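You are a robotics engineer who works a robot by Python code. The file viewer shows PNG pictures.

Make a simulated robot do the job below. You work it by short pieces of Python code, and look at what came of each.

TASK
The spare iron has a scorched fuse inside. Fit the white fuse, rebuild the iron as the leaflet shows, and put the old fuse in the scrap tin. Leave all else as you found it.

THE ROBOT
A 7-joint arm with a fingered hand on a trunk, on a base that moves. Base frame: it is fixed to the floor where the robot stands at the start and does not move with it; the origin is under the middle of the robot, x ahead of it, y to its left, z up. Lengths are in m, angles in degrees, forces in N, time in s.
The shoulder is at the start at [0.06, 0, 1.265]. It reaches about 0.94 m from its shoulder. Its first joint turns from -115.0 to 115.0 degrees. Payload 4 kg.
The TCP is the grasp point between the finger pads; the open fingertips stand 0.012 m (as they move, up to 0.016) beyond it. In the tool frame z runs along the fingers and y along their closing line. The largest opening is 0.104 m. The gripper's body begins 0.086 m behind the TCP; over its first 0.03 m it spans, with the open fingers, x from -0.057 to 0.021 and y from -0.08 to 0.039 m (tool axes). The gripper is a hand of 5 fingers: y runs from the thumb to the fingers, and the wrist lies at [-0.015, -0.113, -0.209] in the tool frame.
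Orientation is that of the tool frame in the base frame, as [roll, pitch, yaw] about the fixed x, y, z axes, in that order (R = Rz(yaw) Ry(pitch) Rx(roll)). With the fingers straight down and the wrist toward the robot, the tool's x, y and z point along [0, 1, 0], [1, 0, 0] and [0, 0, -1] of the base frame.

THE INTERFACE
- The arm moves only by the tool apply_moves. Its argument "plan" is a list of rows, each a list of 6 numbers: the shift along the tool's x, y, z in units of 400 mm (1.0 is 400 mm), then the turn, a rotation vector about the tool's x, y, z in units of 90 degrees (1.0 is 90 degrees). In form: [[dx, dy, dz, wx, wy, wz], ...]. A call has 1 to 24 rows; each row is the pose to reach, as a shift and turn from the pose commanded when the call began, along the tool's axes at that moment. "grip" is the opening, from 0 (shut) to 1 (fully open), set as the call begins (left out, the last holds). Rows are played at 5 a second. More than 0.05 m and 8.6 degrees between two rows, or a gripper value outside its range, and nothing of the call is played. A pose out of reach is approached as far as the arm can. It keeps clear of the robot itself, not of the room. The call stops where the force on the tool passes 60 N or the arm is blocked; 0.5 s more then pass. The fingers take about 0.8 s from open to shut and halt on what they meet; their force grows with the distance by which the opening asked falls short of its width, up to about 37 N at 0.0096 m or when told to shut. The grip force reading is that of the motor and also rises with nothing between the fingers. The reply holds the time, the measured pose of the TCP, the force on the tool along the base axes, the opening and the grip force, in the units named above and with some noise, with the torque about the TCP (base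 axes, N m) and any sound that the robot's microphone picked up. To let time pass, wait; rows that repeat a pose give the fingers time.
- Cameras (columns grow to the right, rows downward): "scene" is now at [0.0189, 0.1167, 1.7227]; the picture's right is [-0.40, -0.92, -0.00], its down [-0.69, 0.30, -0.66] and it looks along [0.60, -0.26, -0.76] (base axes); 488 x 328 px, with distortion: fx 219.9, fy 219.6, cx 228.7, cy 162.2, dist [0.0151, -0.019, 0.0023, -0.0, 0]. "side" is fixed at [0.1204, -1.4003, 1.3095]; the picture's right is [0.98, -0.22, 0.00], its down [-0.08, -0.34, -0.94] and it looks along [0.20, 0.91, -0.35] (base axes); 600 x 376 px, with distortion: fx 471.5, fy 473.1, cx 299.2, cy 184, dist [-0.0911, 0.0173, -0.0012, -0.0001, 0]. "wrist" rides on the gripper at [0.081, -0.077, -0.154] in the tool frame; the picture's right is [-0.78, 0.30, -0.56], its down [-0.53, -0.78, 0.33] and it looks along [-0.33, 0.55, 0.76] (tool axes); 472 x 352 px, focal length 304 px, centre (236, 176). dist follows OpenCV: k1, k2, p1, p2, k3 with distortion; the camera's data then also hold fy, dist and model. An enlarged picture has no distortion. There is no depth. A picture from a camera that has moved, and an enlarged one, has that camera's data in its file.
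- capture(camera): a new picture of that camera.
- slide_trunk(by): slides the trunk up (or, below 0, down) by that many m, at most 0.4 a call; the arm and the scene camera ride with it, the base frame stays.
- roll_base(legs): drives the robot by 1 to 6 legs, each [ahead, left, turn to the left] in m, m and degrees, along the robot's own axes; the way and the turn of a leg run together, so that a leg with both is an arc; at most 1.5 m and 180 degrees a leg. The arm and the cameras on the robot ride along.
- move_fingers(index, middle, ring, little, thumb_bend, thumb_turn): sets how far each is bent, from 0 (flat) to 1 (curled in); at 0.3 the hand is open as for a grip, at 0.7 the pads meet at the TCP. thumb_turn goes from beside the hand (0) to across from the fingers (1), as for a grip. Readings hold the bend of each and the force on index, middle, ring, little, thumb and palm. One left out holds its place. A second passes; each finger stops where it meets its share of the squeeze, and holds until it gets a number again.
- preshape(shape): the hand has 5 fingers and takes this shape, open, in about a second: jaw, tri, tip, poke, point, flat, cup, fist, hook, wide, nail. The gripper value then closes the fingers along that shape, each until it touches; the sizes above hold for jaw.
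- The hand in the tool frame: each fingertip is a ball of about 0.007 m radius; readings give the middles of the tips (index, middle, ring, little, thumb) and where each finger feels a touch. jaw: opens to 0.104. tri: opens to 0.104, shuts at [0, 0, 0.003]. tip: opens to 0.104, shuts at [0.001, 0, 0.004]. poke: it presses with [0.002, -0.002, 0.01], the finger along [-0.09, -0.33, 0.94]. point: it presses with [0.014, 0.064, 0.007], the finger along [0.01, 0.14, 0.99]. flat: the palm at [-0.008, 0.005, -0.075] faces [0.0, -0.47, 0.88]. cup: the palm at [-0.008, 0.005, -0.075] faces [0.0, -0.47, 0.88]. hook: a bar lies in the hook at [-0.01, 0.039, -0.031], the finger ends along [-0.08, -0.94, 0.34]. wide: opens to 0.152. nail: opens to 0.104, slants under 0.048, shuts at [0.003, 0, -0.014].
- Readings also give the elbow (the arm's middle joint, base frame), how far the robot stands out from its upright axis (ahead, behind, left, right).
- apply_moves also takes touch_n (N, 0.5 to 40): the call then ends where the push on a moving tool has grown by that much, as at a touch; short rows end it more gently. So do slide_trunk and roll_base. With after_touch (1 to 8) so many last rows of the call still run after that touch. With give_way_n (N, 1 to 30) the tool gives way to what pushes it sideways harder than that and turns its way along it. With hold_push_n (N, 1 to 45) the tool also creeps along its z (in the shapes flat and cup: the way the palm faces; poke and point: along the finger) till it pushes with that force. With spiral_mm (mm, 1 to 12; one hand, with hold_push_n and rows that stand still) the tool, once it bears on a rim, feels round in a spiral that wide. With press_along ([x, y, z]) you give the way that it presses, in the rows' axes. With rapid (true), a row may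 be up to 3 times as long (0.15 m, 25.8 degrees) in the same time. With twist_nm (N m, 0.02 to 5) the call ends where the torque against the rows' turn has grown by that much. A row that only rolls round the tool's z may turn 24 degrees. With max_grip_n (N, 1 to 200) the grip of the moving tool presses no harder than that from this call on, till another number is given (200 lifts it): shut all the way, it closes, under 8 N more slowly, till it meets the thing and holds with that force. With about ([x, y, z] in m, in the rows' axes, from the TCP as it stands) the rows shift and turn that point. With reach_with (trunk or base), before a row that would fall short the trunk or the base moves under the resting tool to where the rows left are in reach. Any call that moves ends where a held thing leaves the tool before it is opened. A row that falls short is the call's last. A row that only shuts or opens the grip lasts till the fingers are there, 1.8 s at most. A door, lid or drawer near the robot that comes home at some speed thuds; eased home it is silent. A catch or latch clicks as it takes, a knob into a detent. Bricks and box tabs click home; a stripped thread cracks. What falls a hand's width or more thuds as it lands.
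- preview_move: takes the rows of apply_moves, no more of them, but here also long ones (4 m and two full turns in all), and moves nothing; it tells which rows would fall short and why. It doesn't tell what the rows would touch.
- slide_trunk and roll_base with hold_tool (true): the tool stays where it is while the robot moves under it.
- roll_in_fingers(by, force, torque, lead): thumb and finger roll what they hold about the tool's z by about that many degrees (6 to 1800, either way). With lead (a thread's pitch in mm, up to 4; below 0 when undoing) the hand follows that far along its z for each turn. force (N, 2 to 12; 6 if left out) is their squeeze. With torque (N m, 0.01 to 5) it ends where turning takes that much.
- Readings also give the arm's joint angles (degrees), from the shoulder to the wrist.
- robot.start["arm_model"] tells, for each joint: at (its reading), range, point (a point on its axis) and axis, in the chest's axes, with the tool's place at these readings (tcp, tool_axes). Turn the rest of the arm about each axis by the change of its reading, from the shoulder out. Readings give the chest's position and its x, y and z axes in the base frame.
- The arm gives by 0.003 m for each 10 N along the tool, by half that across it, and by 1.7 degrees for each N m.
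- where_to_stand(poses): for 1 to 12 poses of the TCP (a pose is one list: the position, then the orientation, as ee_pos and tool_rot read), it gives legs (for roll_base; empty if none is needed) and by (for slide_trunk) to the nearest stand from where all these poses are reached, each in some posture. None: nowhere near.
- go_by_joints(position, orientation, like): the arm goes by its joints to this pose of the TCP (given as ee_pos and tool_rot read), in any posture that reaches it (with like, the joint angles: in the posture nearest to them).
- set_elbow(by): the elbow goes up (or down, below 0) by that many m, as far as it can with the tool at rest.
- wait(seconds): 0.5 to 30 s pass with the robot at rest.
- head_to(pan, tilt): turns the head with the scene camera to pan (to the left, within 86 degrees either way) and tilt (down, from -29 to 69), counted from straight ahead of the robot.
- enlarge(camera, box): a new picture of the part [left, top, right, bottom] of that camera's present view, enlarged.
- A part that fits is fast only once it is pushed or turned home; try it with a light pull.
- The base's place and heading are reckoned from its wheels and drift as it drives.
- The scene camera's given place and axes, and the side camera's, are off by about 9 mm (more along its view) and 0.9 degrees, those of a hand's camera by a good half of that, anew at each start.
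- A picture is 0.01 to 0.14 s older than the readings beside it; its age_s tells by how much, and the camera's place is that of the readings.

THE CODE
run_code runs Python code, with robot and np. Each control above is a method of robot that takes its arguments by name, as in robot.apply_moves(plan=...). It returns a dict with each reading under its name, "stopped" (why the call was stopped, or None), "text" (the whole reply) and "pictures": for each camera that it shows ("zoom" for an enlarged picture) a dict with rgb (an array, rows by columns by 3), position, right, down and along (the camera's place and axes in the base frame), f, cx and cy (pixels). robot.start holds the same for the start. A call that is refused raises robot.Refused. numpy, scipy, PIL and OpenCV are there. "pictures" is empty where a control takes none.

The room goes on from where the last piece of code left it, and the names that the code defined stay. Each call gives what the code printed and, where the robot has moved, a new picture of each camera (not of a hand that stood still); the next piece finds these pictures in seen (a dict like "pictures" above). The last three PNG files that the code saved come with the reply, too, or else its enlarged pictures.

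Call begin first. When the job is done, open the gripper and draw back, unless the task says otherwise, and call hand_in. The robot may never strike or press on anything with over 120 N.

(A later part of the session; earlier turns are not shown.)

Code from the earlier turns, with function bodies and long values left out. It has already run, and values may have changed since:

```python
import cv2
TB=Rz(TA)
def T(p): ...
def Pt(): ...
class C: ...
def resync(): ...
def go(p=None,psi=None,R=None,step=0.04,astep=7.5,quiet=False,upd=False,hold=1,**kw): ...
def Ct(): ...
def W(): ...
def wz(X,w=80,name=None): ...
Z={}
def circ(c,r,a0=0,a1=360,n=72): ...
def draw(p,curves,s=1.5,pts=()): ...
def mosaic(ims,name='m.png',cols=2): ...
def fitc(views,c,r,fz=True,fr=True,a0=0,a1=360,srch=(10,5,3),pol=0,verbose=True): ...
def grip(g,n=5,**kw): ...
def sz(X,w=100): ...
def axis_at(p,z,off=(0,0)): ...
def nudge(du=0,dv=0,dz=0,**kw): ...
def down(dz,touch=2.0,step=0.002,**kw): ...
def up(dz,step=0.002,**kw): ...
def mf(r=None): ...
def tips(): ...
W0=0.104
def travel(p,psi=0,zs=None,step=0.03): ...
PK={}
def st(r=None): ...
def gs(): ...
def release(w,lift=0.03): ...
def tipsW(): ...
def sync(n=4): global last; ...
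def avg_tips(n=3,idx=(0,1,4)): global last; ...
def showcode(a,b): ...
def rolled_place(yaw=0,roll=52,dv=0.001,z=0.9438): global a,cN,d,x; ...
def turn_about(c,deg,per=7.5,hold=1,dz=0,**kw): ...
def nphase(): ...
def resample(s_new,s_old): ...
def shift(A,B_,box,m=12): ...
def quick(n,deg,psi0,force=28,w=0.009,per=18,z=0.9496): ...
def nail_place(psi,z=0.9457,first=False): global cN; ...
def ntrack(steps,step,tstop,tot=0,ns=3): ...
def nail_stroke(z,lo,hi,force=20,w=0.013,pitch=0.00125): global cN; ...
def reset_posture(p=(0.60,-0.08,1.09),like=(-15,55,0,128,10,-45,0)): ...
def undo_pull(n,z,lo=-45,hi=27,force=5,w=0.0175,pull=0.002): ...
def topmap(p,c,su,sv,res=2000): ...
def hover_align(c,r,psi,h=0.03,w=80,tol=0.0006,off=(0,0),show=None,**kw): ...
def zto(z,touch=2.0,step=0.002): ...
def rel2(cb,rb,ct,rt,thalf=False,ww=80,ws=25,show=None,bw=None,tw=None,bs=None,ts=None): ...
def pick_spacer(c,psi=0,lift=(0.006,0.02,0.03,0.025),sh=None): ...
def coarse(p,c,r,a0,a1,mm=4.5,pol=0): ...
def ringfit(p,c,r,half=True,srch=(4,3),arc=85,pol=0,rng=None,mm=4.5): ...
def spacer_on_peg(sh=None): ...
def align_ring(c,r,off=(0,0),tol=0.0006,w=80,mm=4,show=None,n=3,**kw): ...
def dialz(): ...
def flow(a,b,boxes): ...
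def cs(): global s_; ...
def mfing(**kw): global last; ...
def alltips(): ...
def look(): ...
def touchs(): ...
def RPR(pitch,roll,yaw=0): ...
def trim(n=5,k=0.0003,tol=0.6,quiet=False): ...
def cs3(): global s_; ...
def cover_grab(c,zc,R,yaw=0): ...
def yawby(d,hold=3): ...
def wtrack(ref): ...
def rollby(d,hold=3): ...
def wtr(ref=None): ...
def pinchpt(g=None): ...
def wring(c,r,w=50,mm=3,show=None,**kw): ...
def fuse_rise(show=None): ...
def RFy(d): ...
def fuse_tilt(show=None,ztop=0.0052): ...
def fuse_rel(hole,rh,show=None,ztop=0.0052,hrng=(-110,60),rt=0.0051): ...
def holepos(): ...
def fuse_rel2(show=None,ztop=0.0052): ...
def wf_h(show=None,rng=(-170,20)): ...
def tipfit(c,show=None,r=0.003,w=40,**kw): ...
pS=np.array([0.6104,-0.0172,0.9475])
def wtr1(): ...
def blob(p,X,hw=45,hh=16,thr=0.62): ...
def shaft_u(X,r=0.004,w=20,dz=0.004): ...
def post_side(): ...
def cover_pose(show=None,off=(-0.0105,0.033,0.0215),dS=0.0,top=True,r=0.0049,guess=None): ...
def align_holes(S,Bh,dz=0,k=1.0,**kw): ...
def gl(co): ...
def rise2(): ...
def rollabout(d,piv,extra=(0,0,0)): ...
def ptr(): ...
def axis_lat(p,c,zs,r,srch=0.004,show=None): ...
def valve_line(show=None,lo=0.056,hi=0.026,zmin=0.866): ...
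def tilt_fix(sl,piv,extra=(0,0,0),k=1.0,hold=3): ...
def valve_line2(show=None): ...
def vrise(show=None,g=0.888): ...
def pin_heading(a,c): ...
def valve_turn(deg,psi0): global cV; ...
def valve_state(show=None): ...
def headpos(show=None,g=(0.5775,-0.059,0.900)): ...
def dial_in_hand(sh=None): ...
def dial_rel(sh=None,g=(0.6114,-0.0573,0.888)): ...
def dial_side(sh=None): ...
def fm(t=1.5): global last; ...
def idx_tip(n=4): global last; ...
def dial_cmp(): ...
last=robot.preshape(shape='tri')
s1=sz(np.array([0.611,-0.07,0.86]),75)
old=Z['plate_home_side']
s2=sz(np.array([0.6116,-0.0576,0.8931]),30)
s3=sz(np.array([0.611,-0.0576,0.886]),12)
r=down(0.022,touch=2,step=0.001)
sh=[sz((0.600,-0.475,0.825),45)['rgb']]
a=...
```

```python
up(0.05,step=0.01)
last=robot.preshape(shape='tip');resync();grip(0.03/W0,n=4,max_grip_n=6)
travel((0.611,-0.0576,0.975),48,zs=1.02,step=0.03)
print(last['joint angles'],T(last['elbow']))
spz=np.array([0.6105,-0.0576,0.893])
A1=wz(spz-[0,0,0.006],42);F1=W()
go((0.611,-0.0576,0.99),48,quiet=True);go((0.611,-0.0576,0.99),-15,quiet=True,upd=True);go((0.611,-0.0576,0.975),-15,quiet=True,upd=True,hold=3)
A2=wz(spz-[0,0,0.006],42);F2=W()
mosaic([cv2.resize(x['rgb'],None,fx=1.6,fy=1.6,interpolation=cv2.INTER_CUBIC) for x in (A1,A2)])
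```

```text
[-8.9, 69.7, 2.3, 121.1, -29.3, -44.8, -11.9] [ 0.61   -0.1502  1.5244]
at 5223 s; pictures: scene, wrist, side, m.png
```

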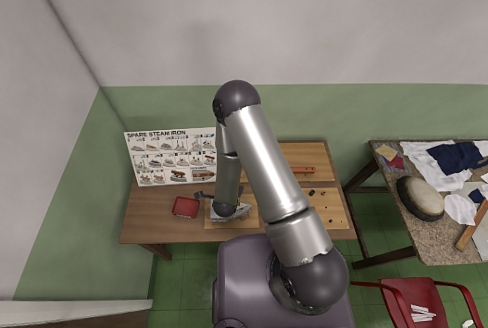

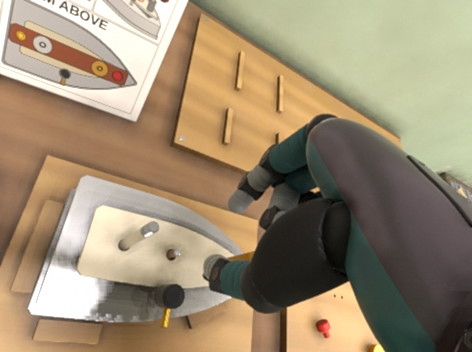

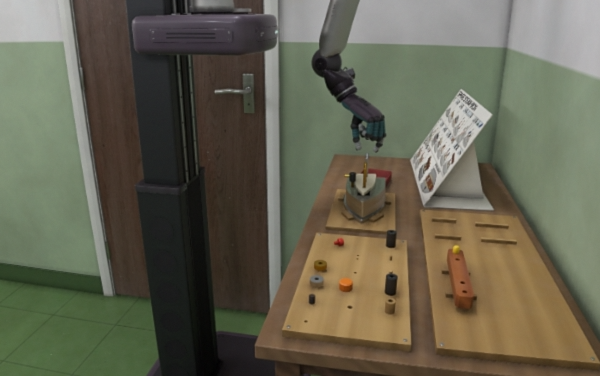

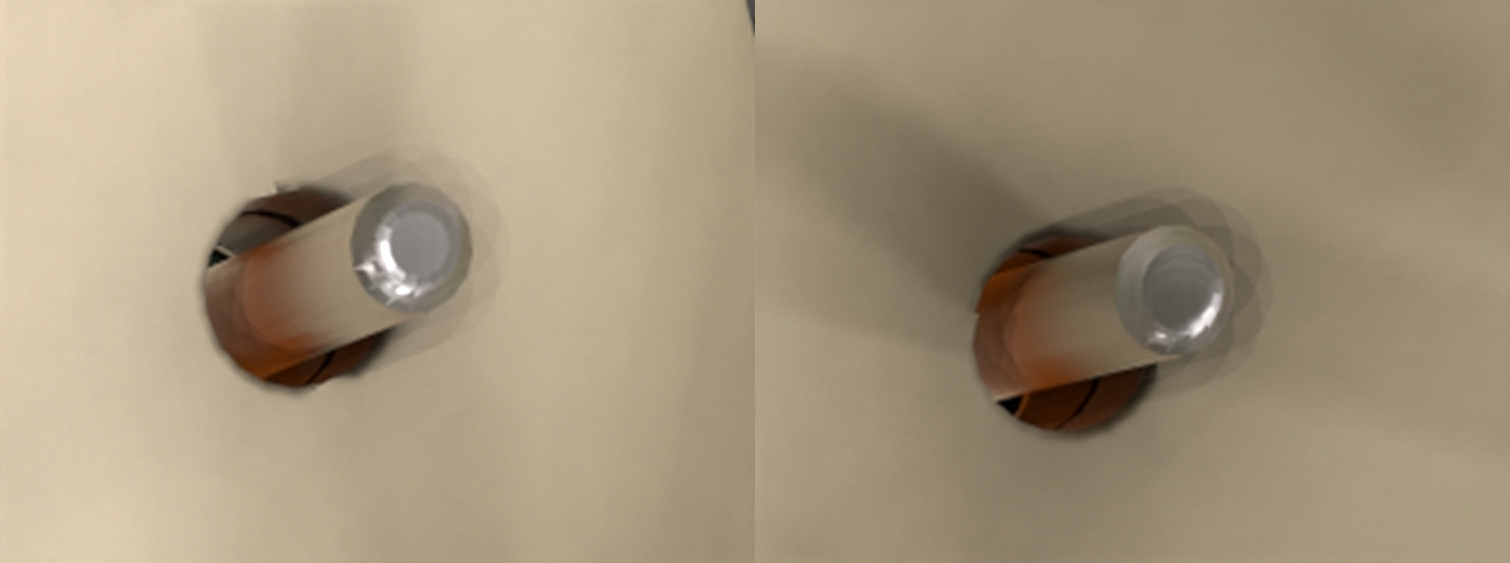

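```python
def spin_meas(sh=None,ztop=0.893):
    a=wz(np.array([0.6108,-0.045,0.90]),120)
    b=wz(np.array([0.6105,-0.0576,0.885]),60)
    # same pose for both
    b2=dict(b);b2['position']=a['position']
    Ra=np.array([a['right'],a['down'],a['along']]);Rb=np.array([b['right'],b['down'],b['along']])
    e,c0,sl,zm,res=axis_lat(b,[0.6108,-0.0572],np.arange(ztop-0.019,ztop-0.003,0.001),0.0027,srch=0.002,show=sh)
    e1,c1,sl1,zm1,res1=axis_lat(a,[0.6108,-0.0572],np.arange(ztop-0.019,ztop-0.003,0.001),0.0027,srch=0.002,show=sh)
    e2,c2,sl2,zm2,res2=axis_lat(a,pS[:2],np.arange(0.882,0.93,0.003),0.004,srch=0.003,show=sh)
    print('e',e.round(3),'spindle lat %.2f tilt %.2f deg res %.2f'%((c0-e@[0.611,-0.0576])*1000,np.degrees(sl),res*1000),'| wide %.2f %.2f'%((c1-e1@[0.611,-0.0576])*1000,np.degrees(sl1)),'| post e',e2.round(3),'lat %.2f tilt %.2f res %.2f'%((c2-e2@pS[:2])*1000,np.degrees(sl2),res2*1000))
sh=[];spin_meas(sh)
go((0.611,-0.0576,0.99),-15,quiet=True);go((0.611,-0.0576,0.99),48,quiet=True,upd=True);go((0.611,-0.0576,0.975),48,quiet=True,upd=True,hold=3)
spin_meas(sh);mosaic(sh,cols=3)
```

```text
e [-0.869 -0.494] spindle lat 1.49 tilt 1.54 deg res 0.08 | wide 1.49 2.01 | post e [-0.719 -0.695] lat 0.35 tilt 0.10 res 0.04
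e [ 0.052 -0.999] spindle lat 0.06 tilt -1.49 deg res 0.11 | wide -0.16 -6.78 | post e [ 0.386 -0.922] lat -0.15 tilt -0.03 res 0.04
at 5228 s; pictures: scene, wrist, side, m.png
```

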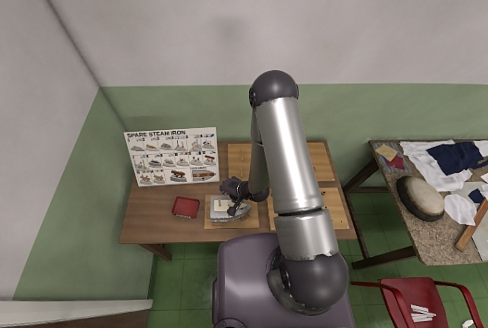

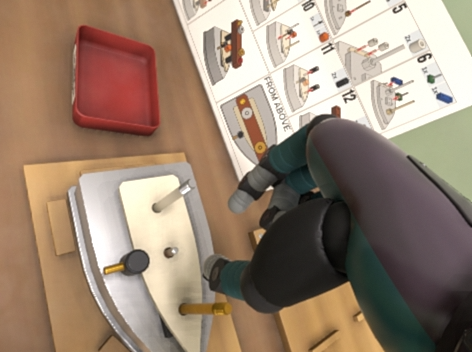

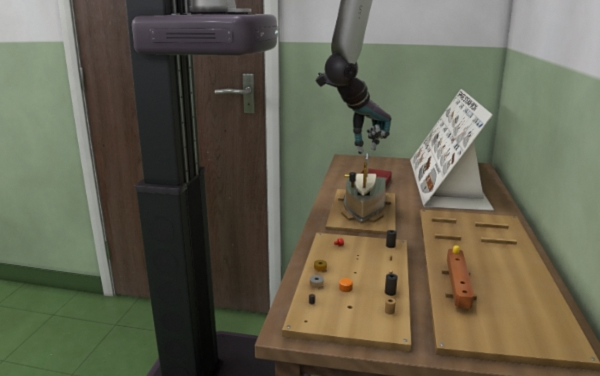

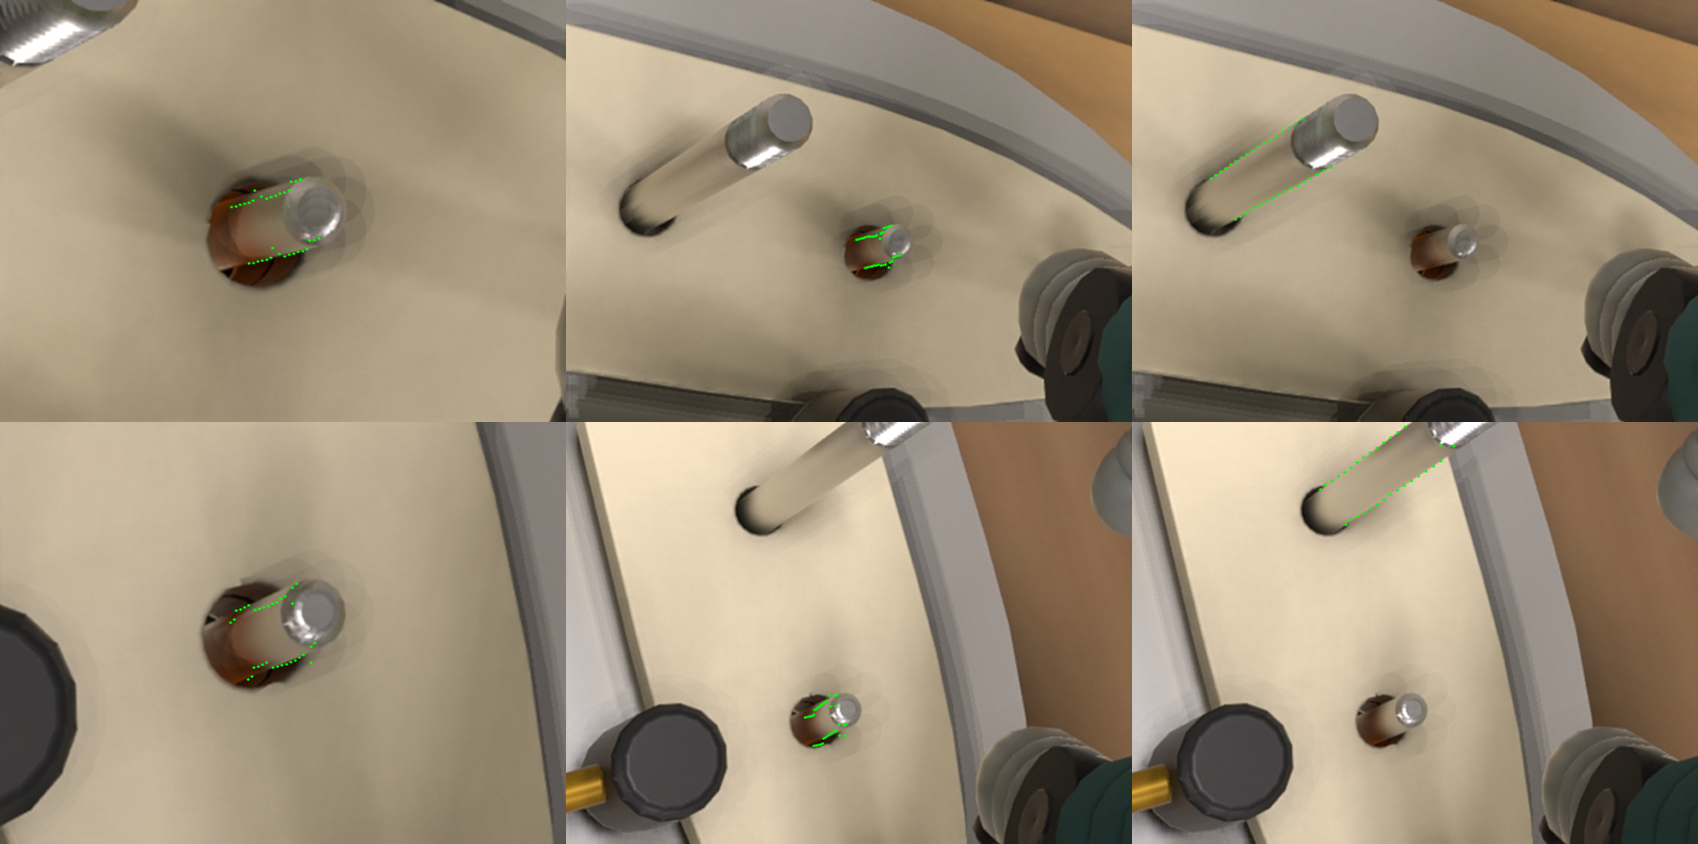

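```python
grip(0.016/W0,n=5,max_grip_n=5);print(tips())
def spin_top(g,sh=None,w=45):
    a=wz(np.array(g),w);x=fitc([a],np.array(g)-[0,0,0.001],0.0027,fz=False,fr=False,srch=(22,8,3),verbose=False)[:3]
    if sh is not None: sh.append(draw(a,[circ(x,0.0027,n=24)],1.0,pts=[axis_at(a,x[2],(0.0007,-0.0005))]))
    return x+[0,0,0.001],(x-axis_at(a,x[2],(0.0007,-0.0005)))[:2]
sh=[];g=np.array([0.6094,-0.0574,0.893])
r=zto(0.93,step=0.003)
x,d=spin_top(g,sh);print(x,d);nudge(*(np.clip(d*0.8,-0.002,0.002)),0)
r=zto(0.906,step=0.002)
x,d=spin_top(g,sh);print(x,d)
sh.append(sz(np.array([0.611,-0.0576,0.893]),40)['rgb']);mosaic(sh,cols=3)
```

```text
[[1.7, 15.8, 4.7], [-8.7, -2.8, -46.9], [1.1, -15.5, 2.6]]
t 5233.2  | P [ 0.6115 -0.0574  0.9304] rv [-0.2 -0.2 47.9] F [ 0.3 -0.4  0.3] w 0.013 ff [0.0, 0.0, 0.0, 0.0, 0.1, 0.0] []
[ 0.6075 -0.0574  0.893 ] [-0.0036 -0.0002]
t 5236.9  | P [ 0.6112 -0.057   0.9059] rv [-0.2 -0.3 47.9] F [-0.  -0.2 -0.5] w 0.013 ff [0.0, 0.0, 0.0, 0.0, 0.1, 0.1] []
[ 0.6081 -0.0571  0.893 ] [-0.0024 -0.0009]
at 5237 s; pictures: scene, wrist, side, m.png
```

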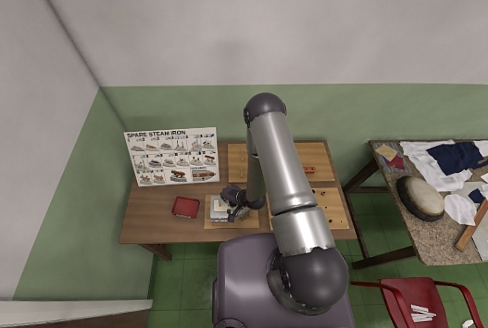

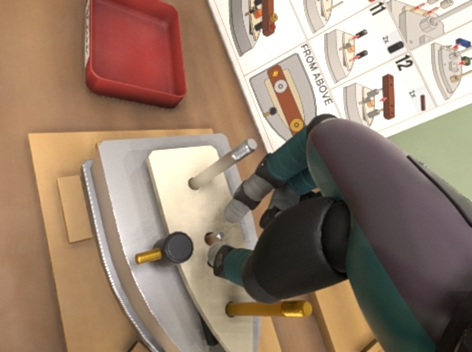

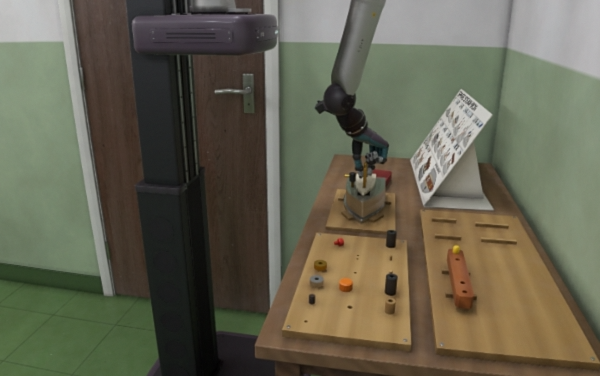

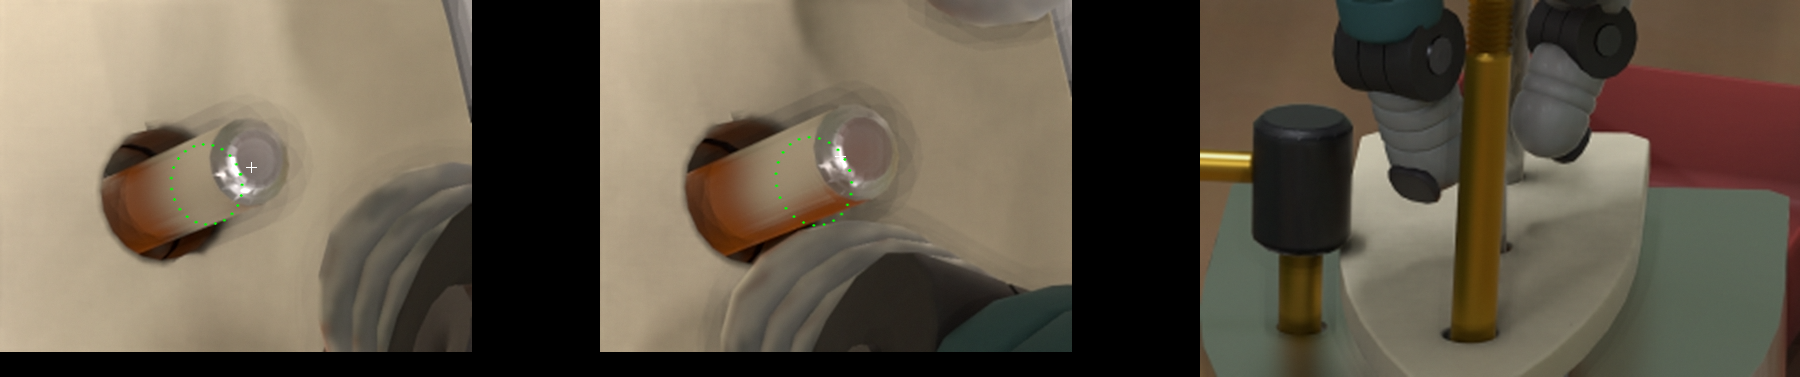

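```python
nudge(0.0007,-0.0001,0)
r=zto(0.8935,step=0.001)
grip(0.008/W0,n=4,max_grip_n=5);grip(0.0025/W0,n=6);gs();print(touchs(),last.get('heard'))
sref=sz(np.array([0.611,-0.07,0.875]),45)
def cov_h():
    s=sz(np.array([0.611,-0.07,0.875]),45);im=resample(s,sref)
    return s,im
mosaic([wz(Pt(),70)['rgb'],sref['rgb']])
```

```text
t 5240.8  | P [ 0.6121 -0.0572  0.8935] rv [-0.2 -0.3 47.9] F [-0.2  0.2  1.8] w 0.0133 ff [1.0, 0.0, 0.1, 0.1, 0.0, 0.0] []
w 0.0102 ff [2.1, 0.0, 0.0, 0.0, 2.4, 0.0] F [-0.2  -0.54 -0.18] [[0.9, 8.0, 2.7], [-8.8, -3.3, -56.6], [0.5, -9.3, 1.5]]
['touch: [[0.003, 0.0027, 0.003], -, -, -, [0.0012, -0.0033, 0.0021]]'] None
at 5244 s; pictures: scene, wrist, side, m.png
```

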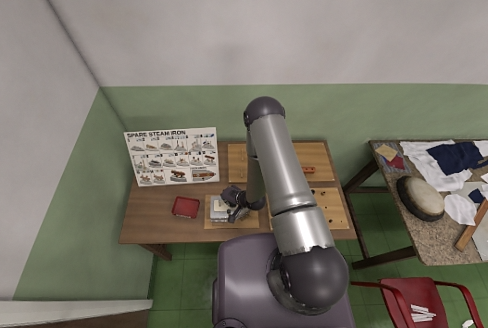

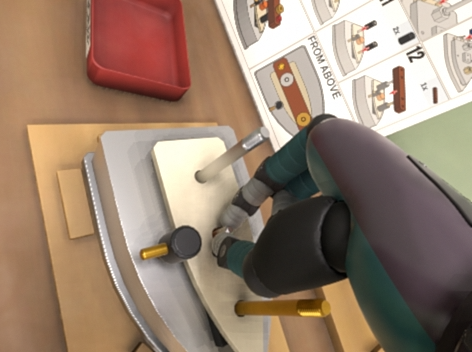

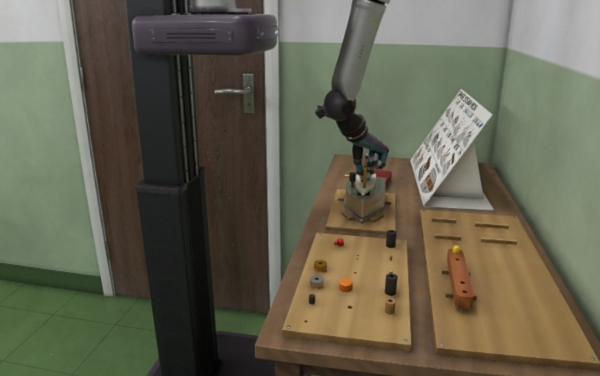

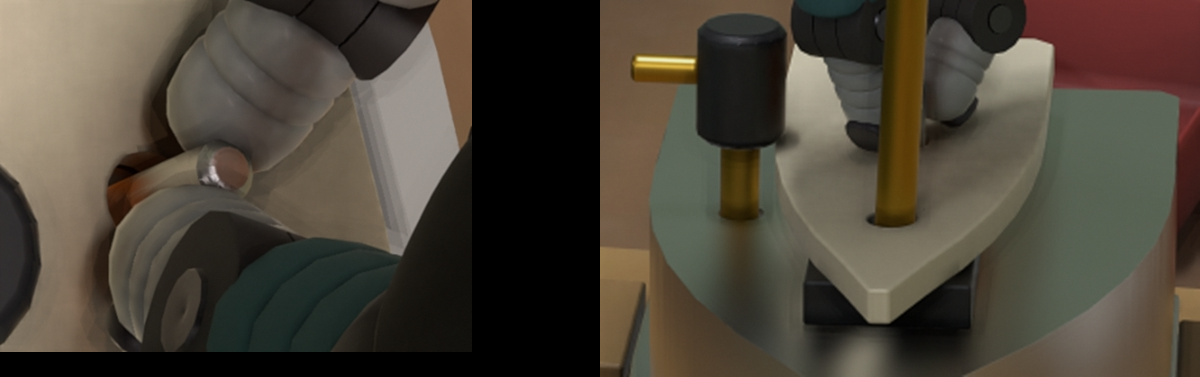

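```python
grip(0.001/W0,n=5,max_grip_n=8);gs()
def cov_dz():
    s=sz(np.array([0.611,-0.07,0.875]),45);im=resample(s,sref)
    n=shift(sref['rgb'],im,(250,275,310,335),m=35);h=shift(sref['rgb'],im,(540,75,590,120),m=35);l=shift(sref['rgb'],im,(45,150,85,260),m=20)
    return 'nose %.1f,%.1f heelR %.1f,%.1f'%(n[0]/5.8,-n[1]/5.4,h[0]/5.2,-h[1]/4.9)
O0=Ct().copy()
def lever(pts,fmax=4.0):
    for (du,dv) in pts:
        f=mf();dz=-0.0003 if f[2]<0.2 else (0.0003 if f[2]>2.0 else 0)
        tg=O0[:2]+np.array([du,dv])/1000;d=tg-Ct()[:2]
        r=nudge(d[0],d[1],dz,hold=3);f=mf()
        print((du,dv),f,'z %.1f'%((Ct()[2]-O0[2])*1000),last['finger forces'][0],last['finger forces'][4],cov_dz(),r.get('heard') or '')
        if np.linalg.norm(f[:2])>fmax or f[2]<-1.5 or r.get('heard'): return False
    return True
lever([(0.5,-0.2),(1.0,-0.5),(1.3,-1.0),(1.5,-1.5),(1.7,-2.0),(1.9,-2.5),(2.0,-3.0),(2.1,-3.5)])
mosaic([wz(Pt(),70)['rgb'],sz(np.array([0.611,-0.07,0.875]),45)['rgb']])
```

```text
w 0.0091 ff [5.7, 0.0, 0.2, 0.0, 5.7, 0.0] F [ 0.1  -0.48 -0.29] [[0.9, 8.0, 2.7], [-7.7, -2.2, -58.7], [0.5, -9.3, 1.5]]
(0.5, -0.2) [ 0.59 -0.53 -0.3 ] z -0.3 5.6 5.7 nose 0.1,-0.0 heelR -0.1,0.2 
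(1.0, -0.5) [-0.27 -0.37  0.49] z -0.6 5.8 5.9 nose 0.1,0.8 heelR 0.3,-0.8 
(1.3, -1.0) [-0.32 -0.24  1.46] z -0.6 5.8 5.9 nose 0.1,0.8 heelR 0.3,-0.9 
(1.5, -1.5) [ 0.48 -0.05  1.38] z -0.6 5.9 5.9 nose 0.1,0.8 heelR 0.2,-0.9 
(1.7, -2.0) [-0.46  0.81  2.06] z -0.6 6.1 5.5 nose 0.1,0.2 heelR 0.2,-0.4 
(1.9, -2.5) [-0.55  1.21  2.  ] z -0.3 6.1 5.6 nose 0.1,0.2 heelR 0.2,-0.4 
(2.0, -3.0) [-0.77  1.67  1.2 ] z -0.3 1.9 1.1 nose -0.1,-0.7 heelR 0.3,0.5 
(2.1, -3.5) [-0.09  1.13  0.83] z -0.3 2.0 1.3 nose -0.0,-0.7 heelR 0.1,0.6
at 5253 s; pictures: scene, wrist, side, m.png
```

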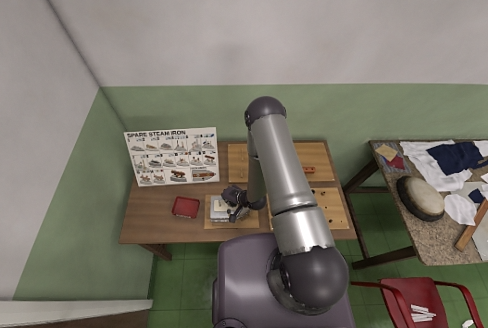

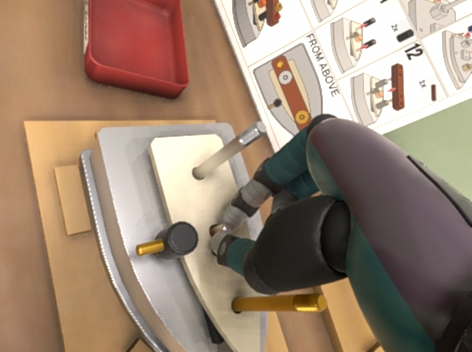

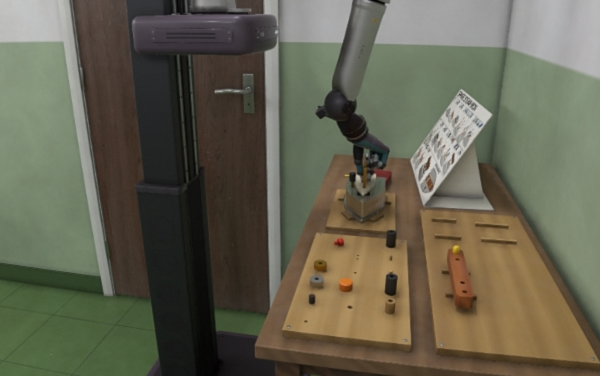

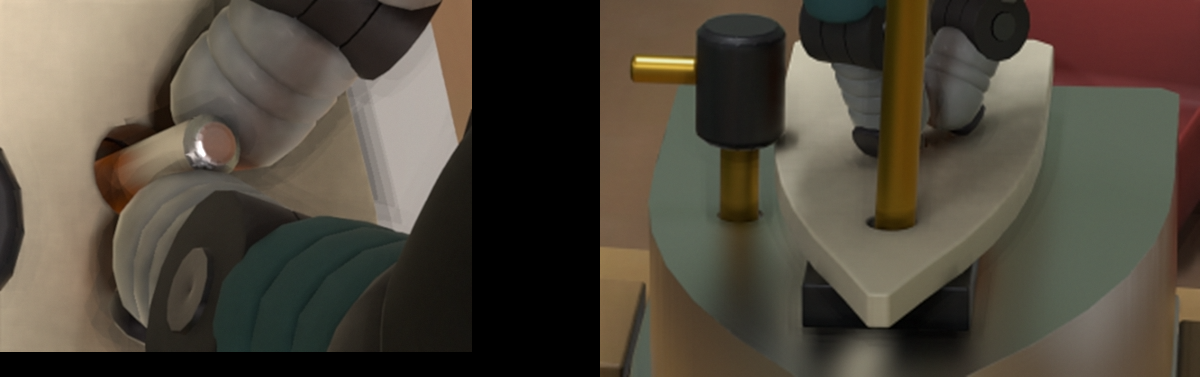

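```python
nudge(-0.001,0.0015,0.0005,hold=2)
grip(0.016/W0,n=6,max_grip_n=4);print(mf(),cov_dz(),last.get('heard'))
r=up(0.02,step=0.002,touch_n=2);r=up(0.06,step=0.006,touch_n=2)
last=robot.preshape(shape='tri');resync()
for w in (0.012,0.006,0.002):
    grip(w/W0,n=6,max_grip_n=4);print(w,np.mean([np.array(robot.wait(seconds=0.5)['fingertips'])*1000 for k in range(3)],0).round(1).tolist(),last['finger forces'])
sync(3)
sh=[];spin_meas(sh);print(cov_dz())
mosaic([sh[0],wz(Pt(),90)['rgb'],sz(np.array([0.611,-0.07,0.875]),45)['rgb']],cols=3)
```

```text
[-0.08  0.04 -0.06] nose -0.0,-0.4 heelR -0.0,0.4 None
0.012 [[8.9, 13.2, 3.9], [-9.1, 13.0, 3.4], [-25.1, -7.2, -56.5], [-36.3, -7.9, -61.2], [-0.5, -14.1, 2.7]] [0.1, 0.0, 0.0, 0.0, 0.0, 0.1]
0.006 [[9.1, 9.4, 4.1], [-7.5, 9.1, 4.9], [-25.6, -6.6, -54.8], [-36.3, -7.9, -61.2], [0.2, -10.5, 2.1]] [0.0, 0.0, 0.0, 0.0, 0.0, 0.1]
0.002 [[9.1, 3.4, 4.0], [-7.9, 4.5, 3.5], [-25.2, -4.9, -62.8], [-35.7, -6.6, -67.8], [0.0, -4.9, 2.7]] [0.0, 0.1, 0.1, 0.1, 0.1, 0.0]
e [ 0.066 -0.998] spindle lat -0.31 tilt -0.78 deg res 0.08 | wide -0.35 -6.85 | post e [ 0.4   -0.917] lat -0.41 tilt -0.01 res 0.01
nose -0.0,-0.4 heelR -0.0,0.4
at 5276 s; pictures: scene, wrist, side, m.png
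```

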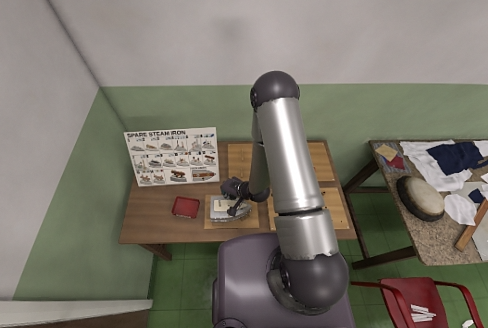

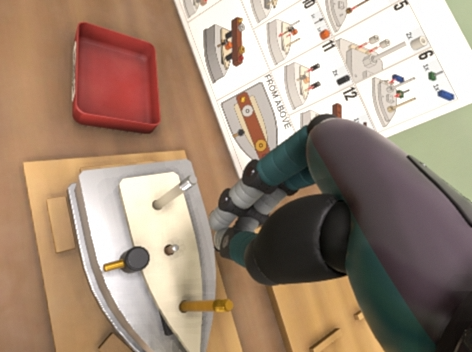

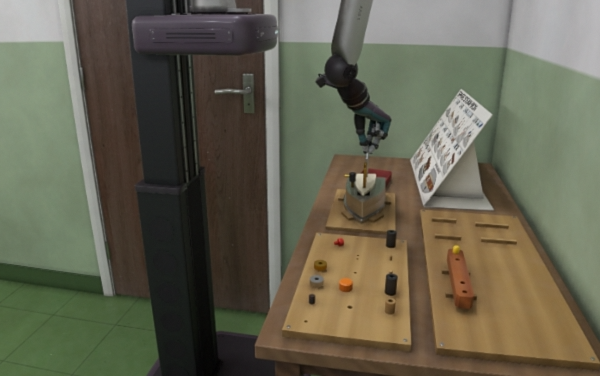

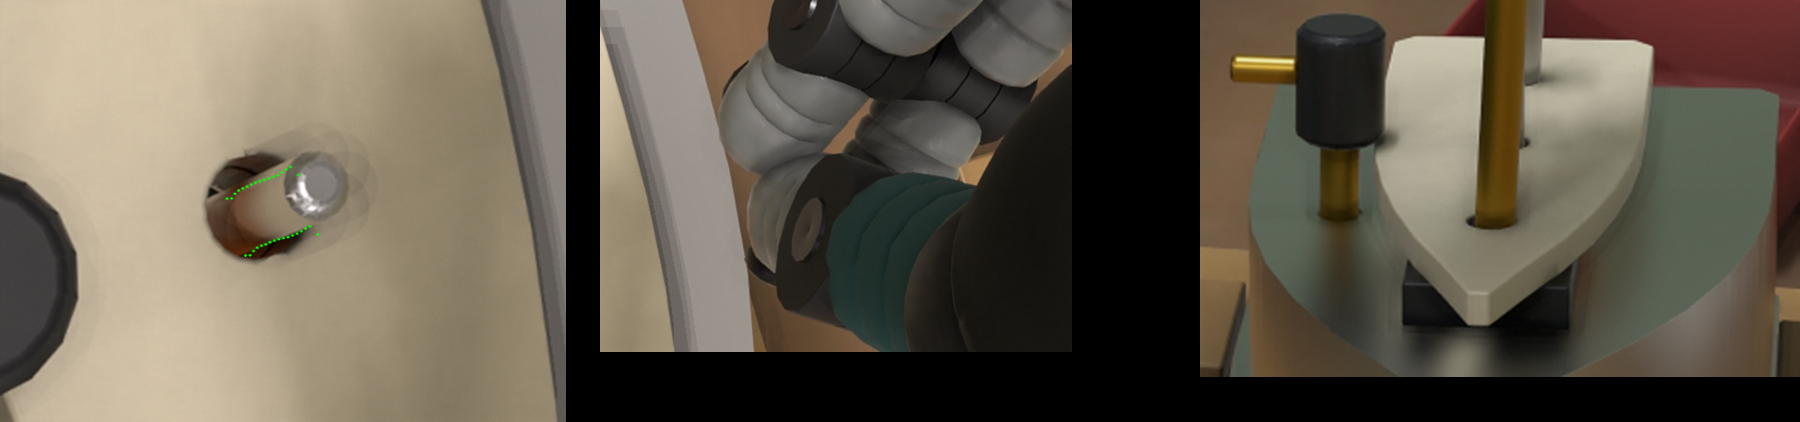

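```python
grip(0.014/W0,n=5,max_grip_n=5)
Rt=TB.T@C.R;off=(Rt@[0.0005,0.0016,0])[:2];print(off)
go((0.6105-off[0],-0.0574-off[1],0.93),48,quiet=True,step=0.01,upd=True);sync(4)
nudge(0.6105-off[0]-Ct()[0],-0.0574-off[1]-Ct()[1],0)
r=zto(0.905,step=0.002)
a=wz(np.array([0.6105,-0.0574,0.893]),45);sh=[draw(a,[],1.0,pts=[axis_at(a,0.8925,(0.0005,0.0016))])]
r=zto(0.8945,step=0.001)
grip(0.008/W0,n=4);grip(0.003/W0,n=6);gs();print(touchs(),cov_dz())
sh+=[wz(Pt(),70)['rgb'],sz(np.array([0.611,-0.07,0.875]),45)['rgb']];mosaic(sh,cols=3)
```

```text
[0.0007 0.0015]
t 5285.0  | P [ 0.6126 -0.0596  0.9072] rv [-0.2 -0.3 47.9] F [-0.3  0.2  0.1] w 0.0124 ff [0.0, 0.0, 0.0, 0.0, 0.0, 0.1] []
t 5288.0  | P [ 0.6112 -0.0586  0.8958] rv [-0.2 -0.3 47.9] F [ 0.1 -0.4 -1. ] w 0.0124 ff [0.0, 0.0, 0.0, 0.0, 0.0, 0.0] []
w 0.0019 ff [1.1, 0.1, 0.1, 0.0, 1.1, 0.0] F [-0.01 -0.05  0.15] [[7.9, 7.6, 3.9], [-8.8, 6.7, 2.6], [-0.1, -7.9, 4.0]]
['touch: [[0.0039, 0.0037, 0.0042], -, -, -, [0.0008, -0.0008, 0.0032]]'] nose 0.1,1.3 heelR 0.5,-1.5
at 5291 s; pictures: scene, wrist, side, m.png
```

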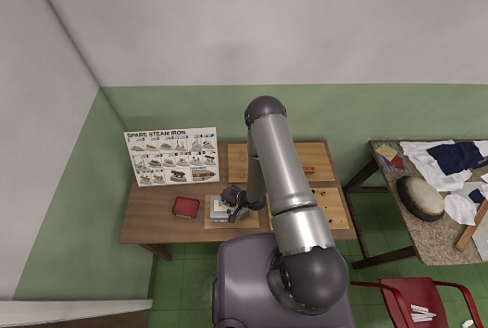

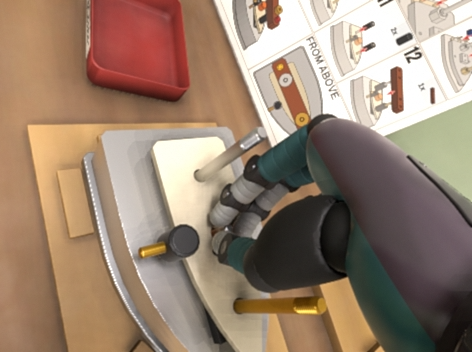

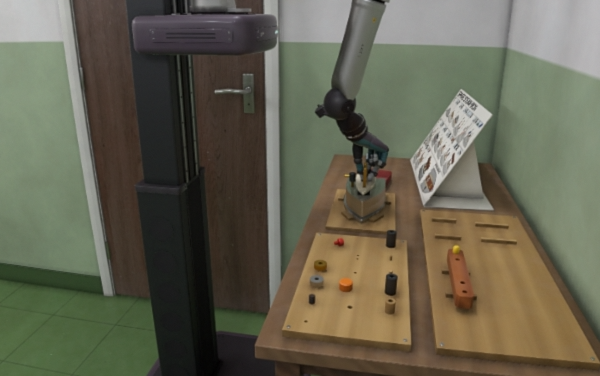

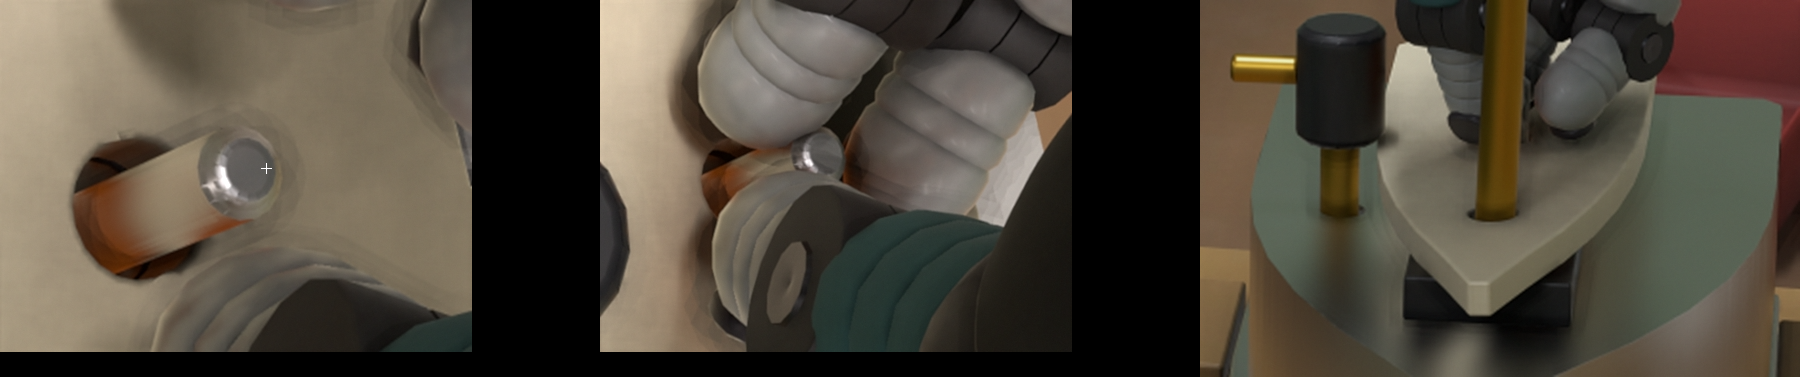

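```python
O0=Ct().copy()+[-0.0005,0,0]
def cov_num():
    s=sz(np.array([0.611,-0.07,0.875]),45);im=resample(s,sref)
    n=shift(sref['rgb'],im,(250,275,310,335),m=40);h=shift(sref['rgb'],im,(540,75,590,120),m=35)
    return -n[1]/5.4,-h[1]/4.9
def stir(rad,angs,fmax=3.8):
    for a_ in angs:
        du,dv=rad*np.cos(np.radians(a_)),rad*np.sin(np.radians(a_))
        tg=O0[:2]+np.array([du,dv])/1000;d=tg-Ct()[:2]
        r=nudge(d[0],d[1],0,hold=3,step=0.001);f=mf();n,h=cov_num()
        print(rad,a_,f,[last['finger forces'][i] for i in (0,1,4)],'nose %.1f heelR %.1f'%(n,h),r.get('heard') or '')
        if np.linalg.norm(f[:2])>fmax or f[2]<-1.5 or r.get('heard') or n+h<-2.0: return False
    return True
ok=stir(1.5,[-90,-135,180,135,90,45,0,-45])
if ok: ok=stir(2.6,[-90,-135,180,135,90,45,0,-45])
mosaic([wz(Pt(),70)['rgb'],sz(np.array([0.611,-0.07,0.875]),45)['rgb']])
```

```text
1.5 -90 [-0.23  1.23  1.22] [1.2, 0.0, 0.2] nose -0.5 heelR 0.3 
1.5 -135 [-0.1   1.31  0.65] [1.2, 0.0, 0.1] nose -0.6 heelR 0.3 
1.5 180 [-0.16 -0.23  0.56] [0.4, 0.0, 0.6] nose -0.4 heelR 0.2 
1.5 135 [-0.03 -0.45  0.01] [0.3, 0.0, 0.8] nose -0.1 heelR 0.2 
1.5 90 [-0.34 -0.71  0.81] [0.3, 0.1, 1.1] nose 1.0 heelR -0.9 
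1.5 45 [-0.84  0.16  0.05] [0.9, 0.0, 0.7] nose 1.3 heelR -1.6 
1.5 0 [-0.69  0.89  0.11] [1.2, 0.0, 0.6] nose 1.3 heelR -1.6 
1.5 -45 [-0.26  0.75 -0.01] [1.1, 0.0, 0.6] nose 1.3 heelR -1.6 
2.6 -90 [-0.55  1.4   0.25] [1.6, 0.1, 0.4] nose -1.4 heelR 1.0 
STOP stopped in row 5: the held thing left the tool; the commanded pose is now the measured one
t 5302.6 stopped in row 5: the held thing l | P [ 0.608  -0.0619  0.8956] rv [ 0.1  0.3 47.9] F [-0.  -0.2 -1.2] w 0.0039 ff [0.6, 0.1, 0.1, 0.1, 0.0, 0.0] []
2.6 -135 [ 0.18  0.64 -0.19] [0.6, 0.1, 0.0] nose -0.5 heelR 0.1 
2.6 180 [ 0.38 -0.18  0.31] [0.0, 0.6, 0.0] nose -0.5 heelR 0.2 
2.6 135 [ 0.07  0.09 -0.11] [0.1, 0.0, 0.2] nose -0.4 heelR 0.2 
2.6 90 [-0.64  0.04  0.25] [0.1, 0.0, 0.5] nose 1.6 heelR -2.2 
2.6 45 [-1.14 -0.04  0.76] [0.1, 0.8, 1.3] nose 1.6 heelR -2.3 
2.6 0 [-0.93 -0.65  0.53] [0.0, 0.3, 0.7] nose 2.1 heelR -2.8 
2.6 -45 [0.01 0.39 0.11] [0.3, 0.0, 0.0] nose 1.0 heelR -1.2
at 5310 s; pictures: scene, wrist, side, m.png
```

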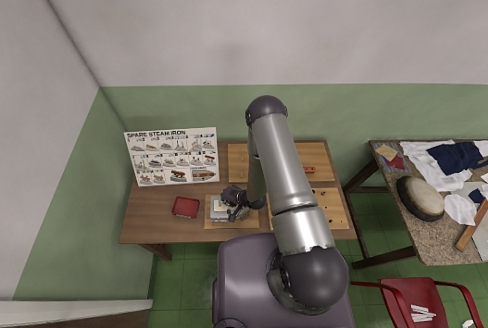

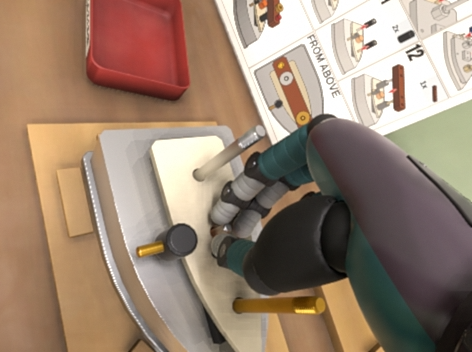

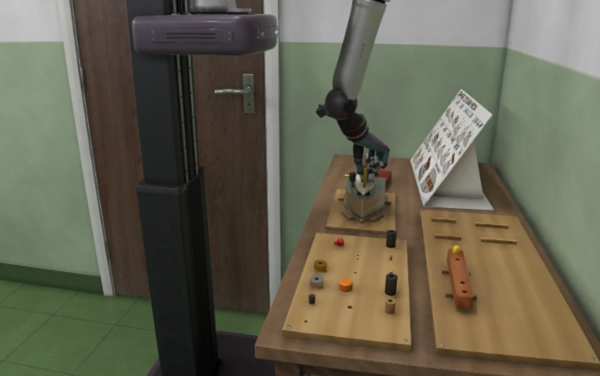

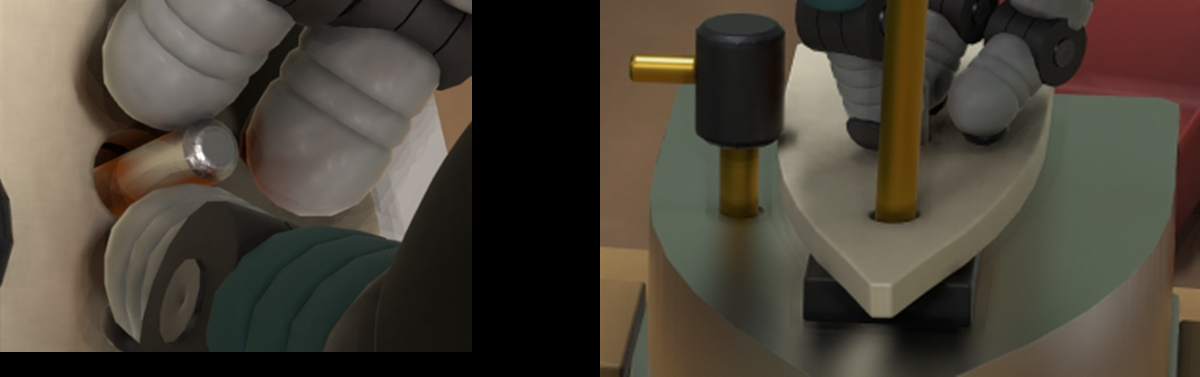

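```python
d=O0[:2]-Ct()[:2];nudge(d[0],d[1],0.8945-Ct()[2],hold=2,step=0.001)
grip(0.0015/W0,n=6,max_grip_n=6);gs();print(touchs())
def stir(rad,angs,fmax=3.8):
    for a_ in angs:
        du,dv=rad*np.cos(np.radians(a_)),rad*np.sin(np.radians(a_))
        tg=O0[:2]+np.array([du,dv])/1000;d=tg-Ct()[:2]
        r=nudge(d[0],d[1],0,hold=3,step=0.001);h_=r.get('heard')
        if r['stopped']: grip(0.0015/W0,n=4)
        f=mf();n,h=cov_num()
        print(rad,a_,f,[last['finger forces'][i] for i in (0,1,4)],'nose %.1f heelR %.1f'%(n,h),h_ or '')
        if np.linalg.norm(f[:2])>fmax or f[2]<-1.5 or h_ or n+h<-2.2: return False
    return True
ok=stir(2.0,[-90]) and stir(3.5,[-90,-135,180,135,90,45,0,-45])
if ok: ok=stir(4.5,[-90,-120,-150,180,150,120,90,60,30,0,-30,-60])
mosaic([wz(Pt(),70)['rgb'],sz(np.array([0.611,-0.07,0.875]),45)['rgb']])
```

```text
w 0.0002 ff [1.1, 1.3, 0.0, 0.0, 2.8, 0.0] F [-0.7  -0.51  0.14] [[8.9, 4.9, 2.8], [-8.9, 3.5, 3.6], [0.1, -6.7, 3.1]]
['touch: [[0.003, 0.0029, 0.0023], [-0.003, 0.0037, 0.0028], -, -, [0.0006, -0.0005, 0.0029]]']
2.0 -90 [-1.47  0.94  0.45] [1.9, 0.8, 2.3] nose 2.4 heelR -3.1 
3.5 -90 [-1.22  1.37 -0.13] [2.3, 0.6, 1.8] nose 0.6 heelR -0.9 
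3.5 -135 [-0.48  0.18  0.24] [1.3, 1.1, 1.5] nose -0.3 heelR -0.0 
3.5 180 [ 0.41 -1.16 -0.03] [1.0, 2.1, 1.8] nose 0.3 heelR 0.5 
3.5 135 [-0.98 -2.04 -0.2 ] [1.6, 2.6, 4.6] nose 0.4 heelR 0.5 
3.5 90 [-2.89 -3.86 -0.24] [1.5, 1.9, 5.6] nose 1.0 heelR -0.3
at 5321 s; pictures: scene, wrist, side, m.png
```

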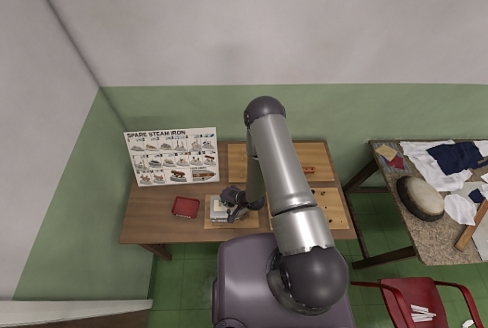

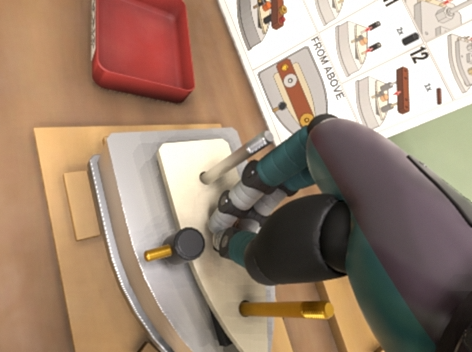

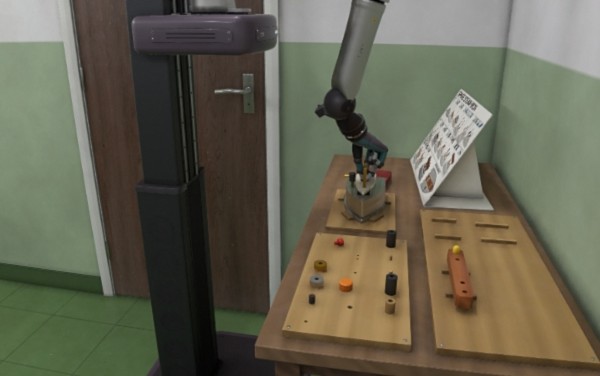

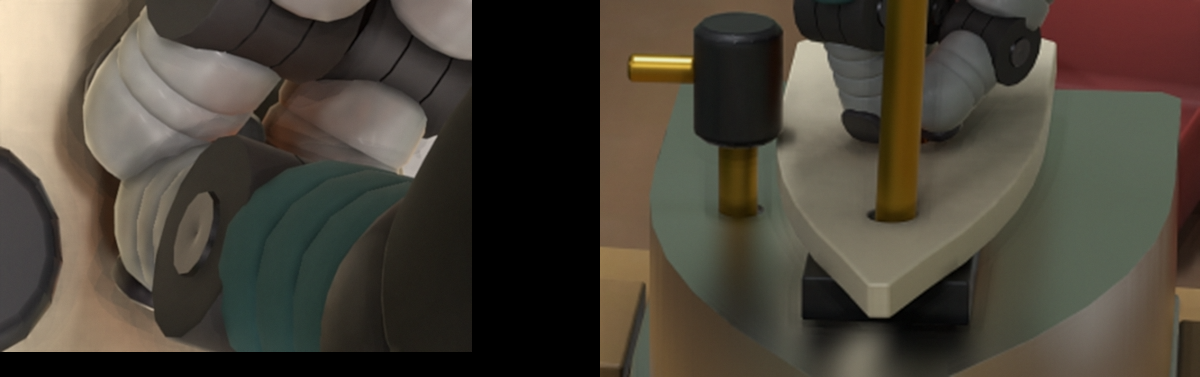

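```python
def moveto(p,step=0.001):
    d=np.array(p)-Ct()[:2]
    r=nudge(d[0],d[1],0,hold=3,step=step);h_=r.get('heard')
    if r['stopped']: grip(0.0015/W0,n=4)
    return h_
cen=O0[:2]+[-0.0015,-0.0017]
moveto(cen);print(mf(),cov_num(),touchs())
res={};done=False
for a_ in (-90,180,0,90):
    e=np.array([np.cos(np.radians(a_)),np.sin(np.radians(a_))])
    for rad in (2,3,3.8,4.6,5.4,6.2):
        h_=moveto(cen+e*rad/1000);f=mf();n,h=cov_num()
        print(a_,rad,f,[last['finger forces'][i] for i in (0,1,4)],'nose %.1f heelR %.1f'%(n,h),h_ or '')
        if f[2]<-1.5 or n+h<-2.2: done=True
        if done or -f[:2]@e>2.4: break
    if done: break
    moveto(cen)
mosaic([wz(Pt(),70)['rgb'],sz(np.array([0.611,-0.07,0.875]),45)['rgb']])
```

```text
[-0.28 -0.26  0.43] (np.float64(-4.631481481481481), np.float64(-4.3244897959183675)) []
-90 2 [-0.2   0.08 -0.04] [0.0, 0.1, 0.1] nose -4.6 heelR -4.3
at 5324 s; pictures: scene, wrist, side, m.png
```

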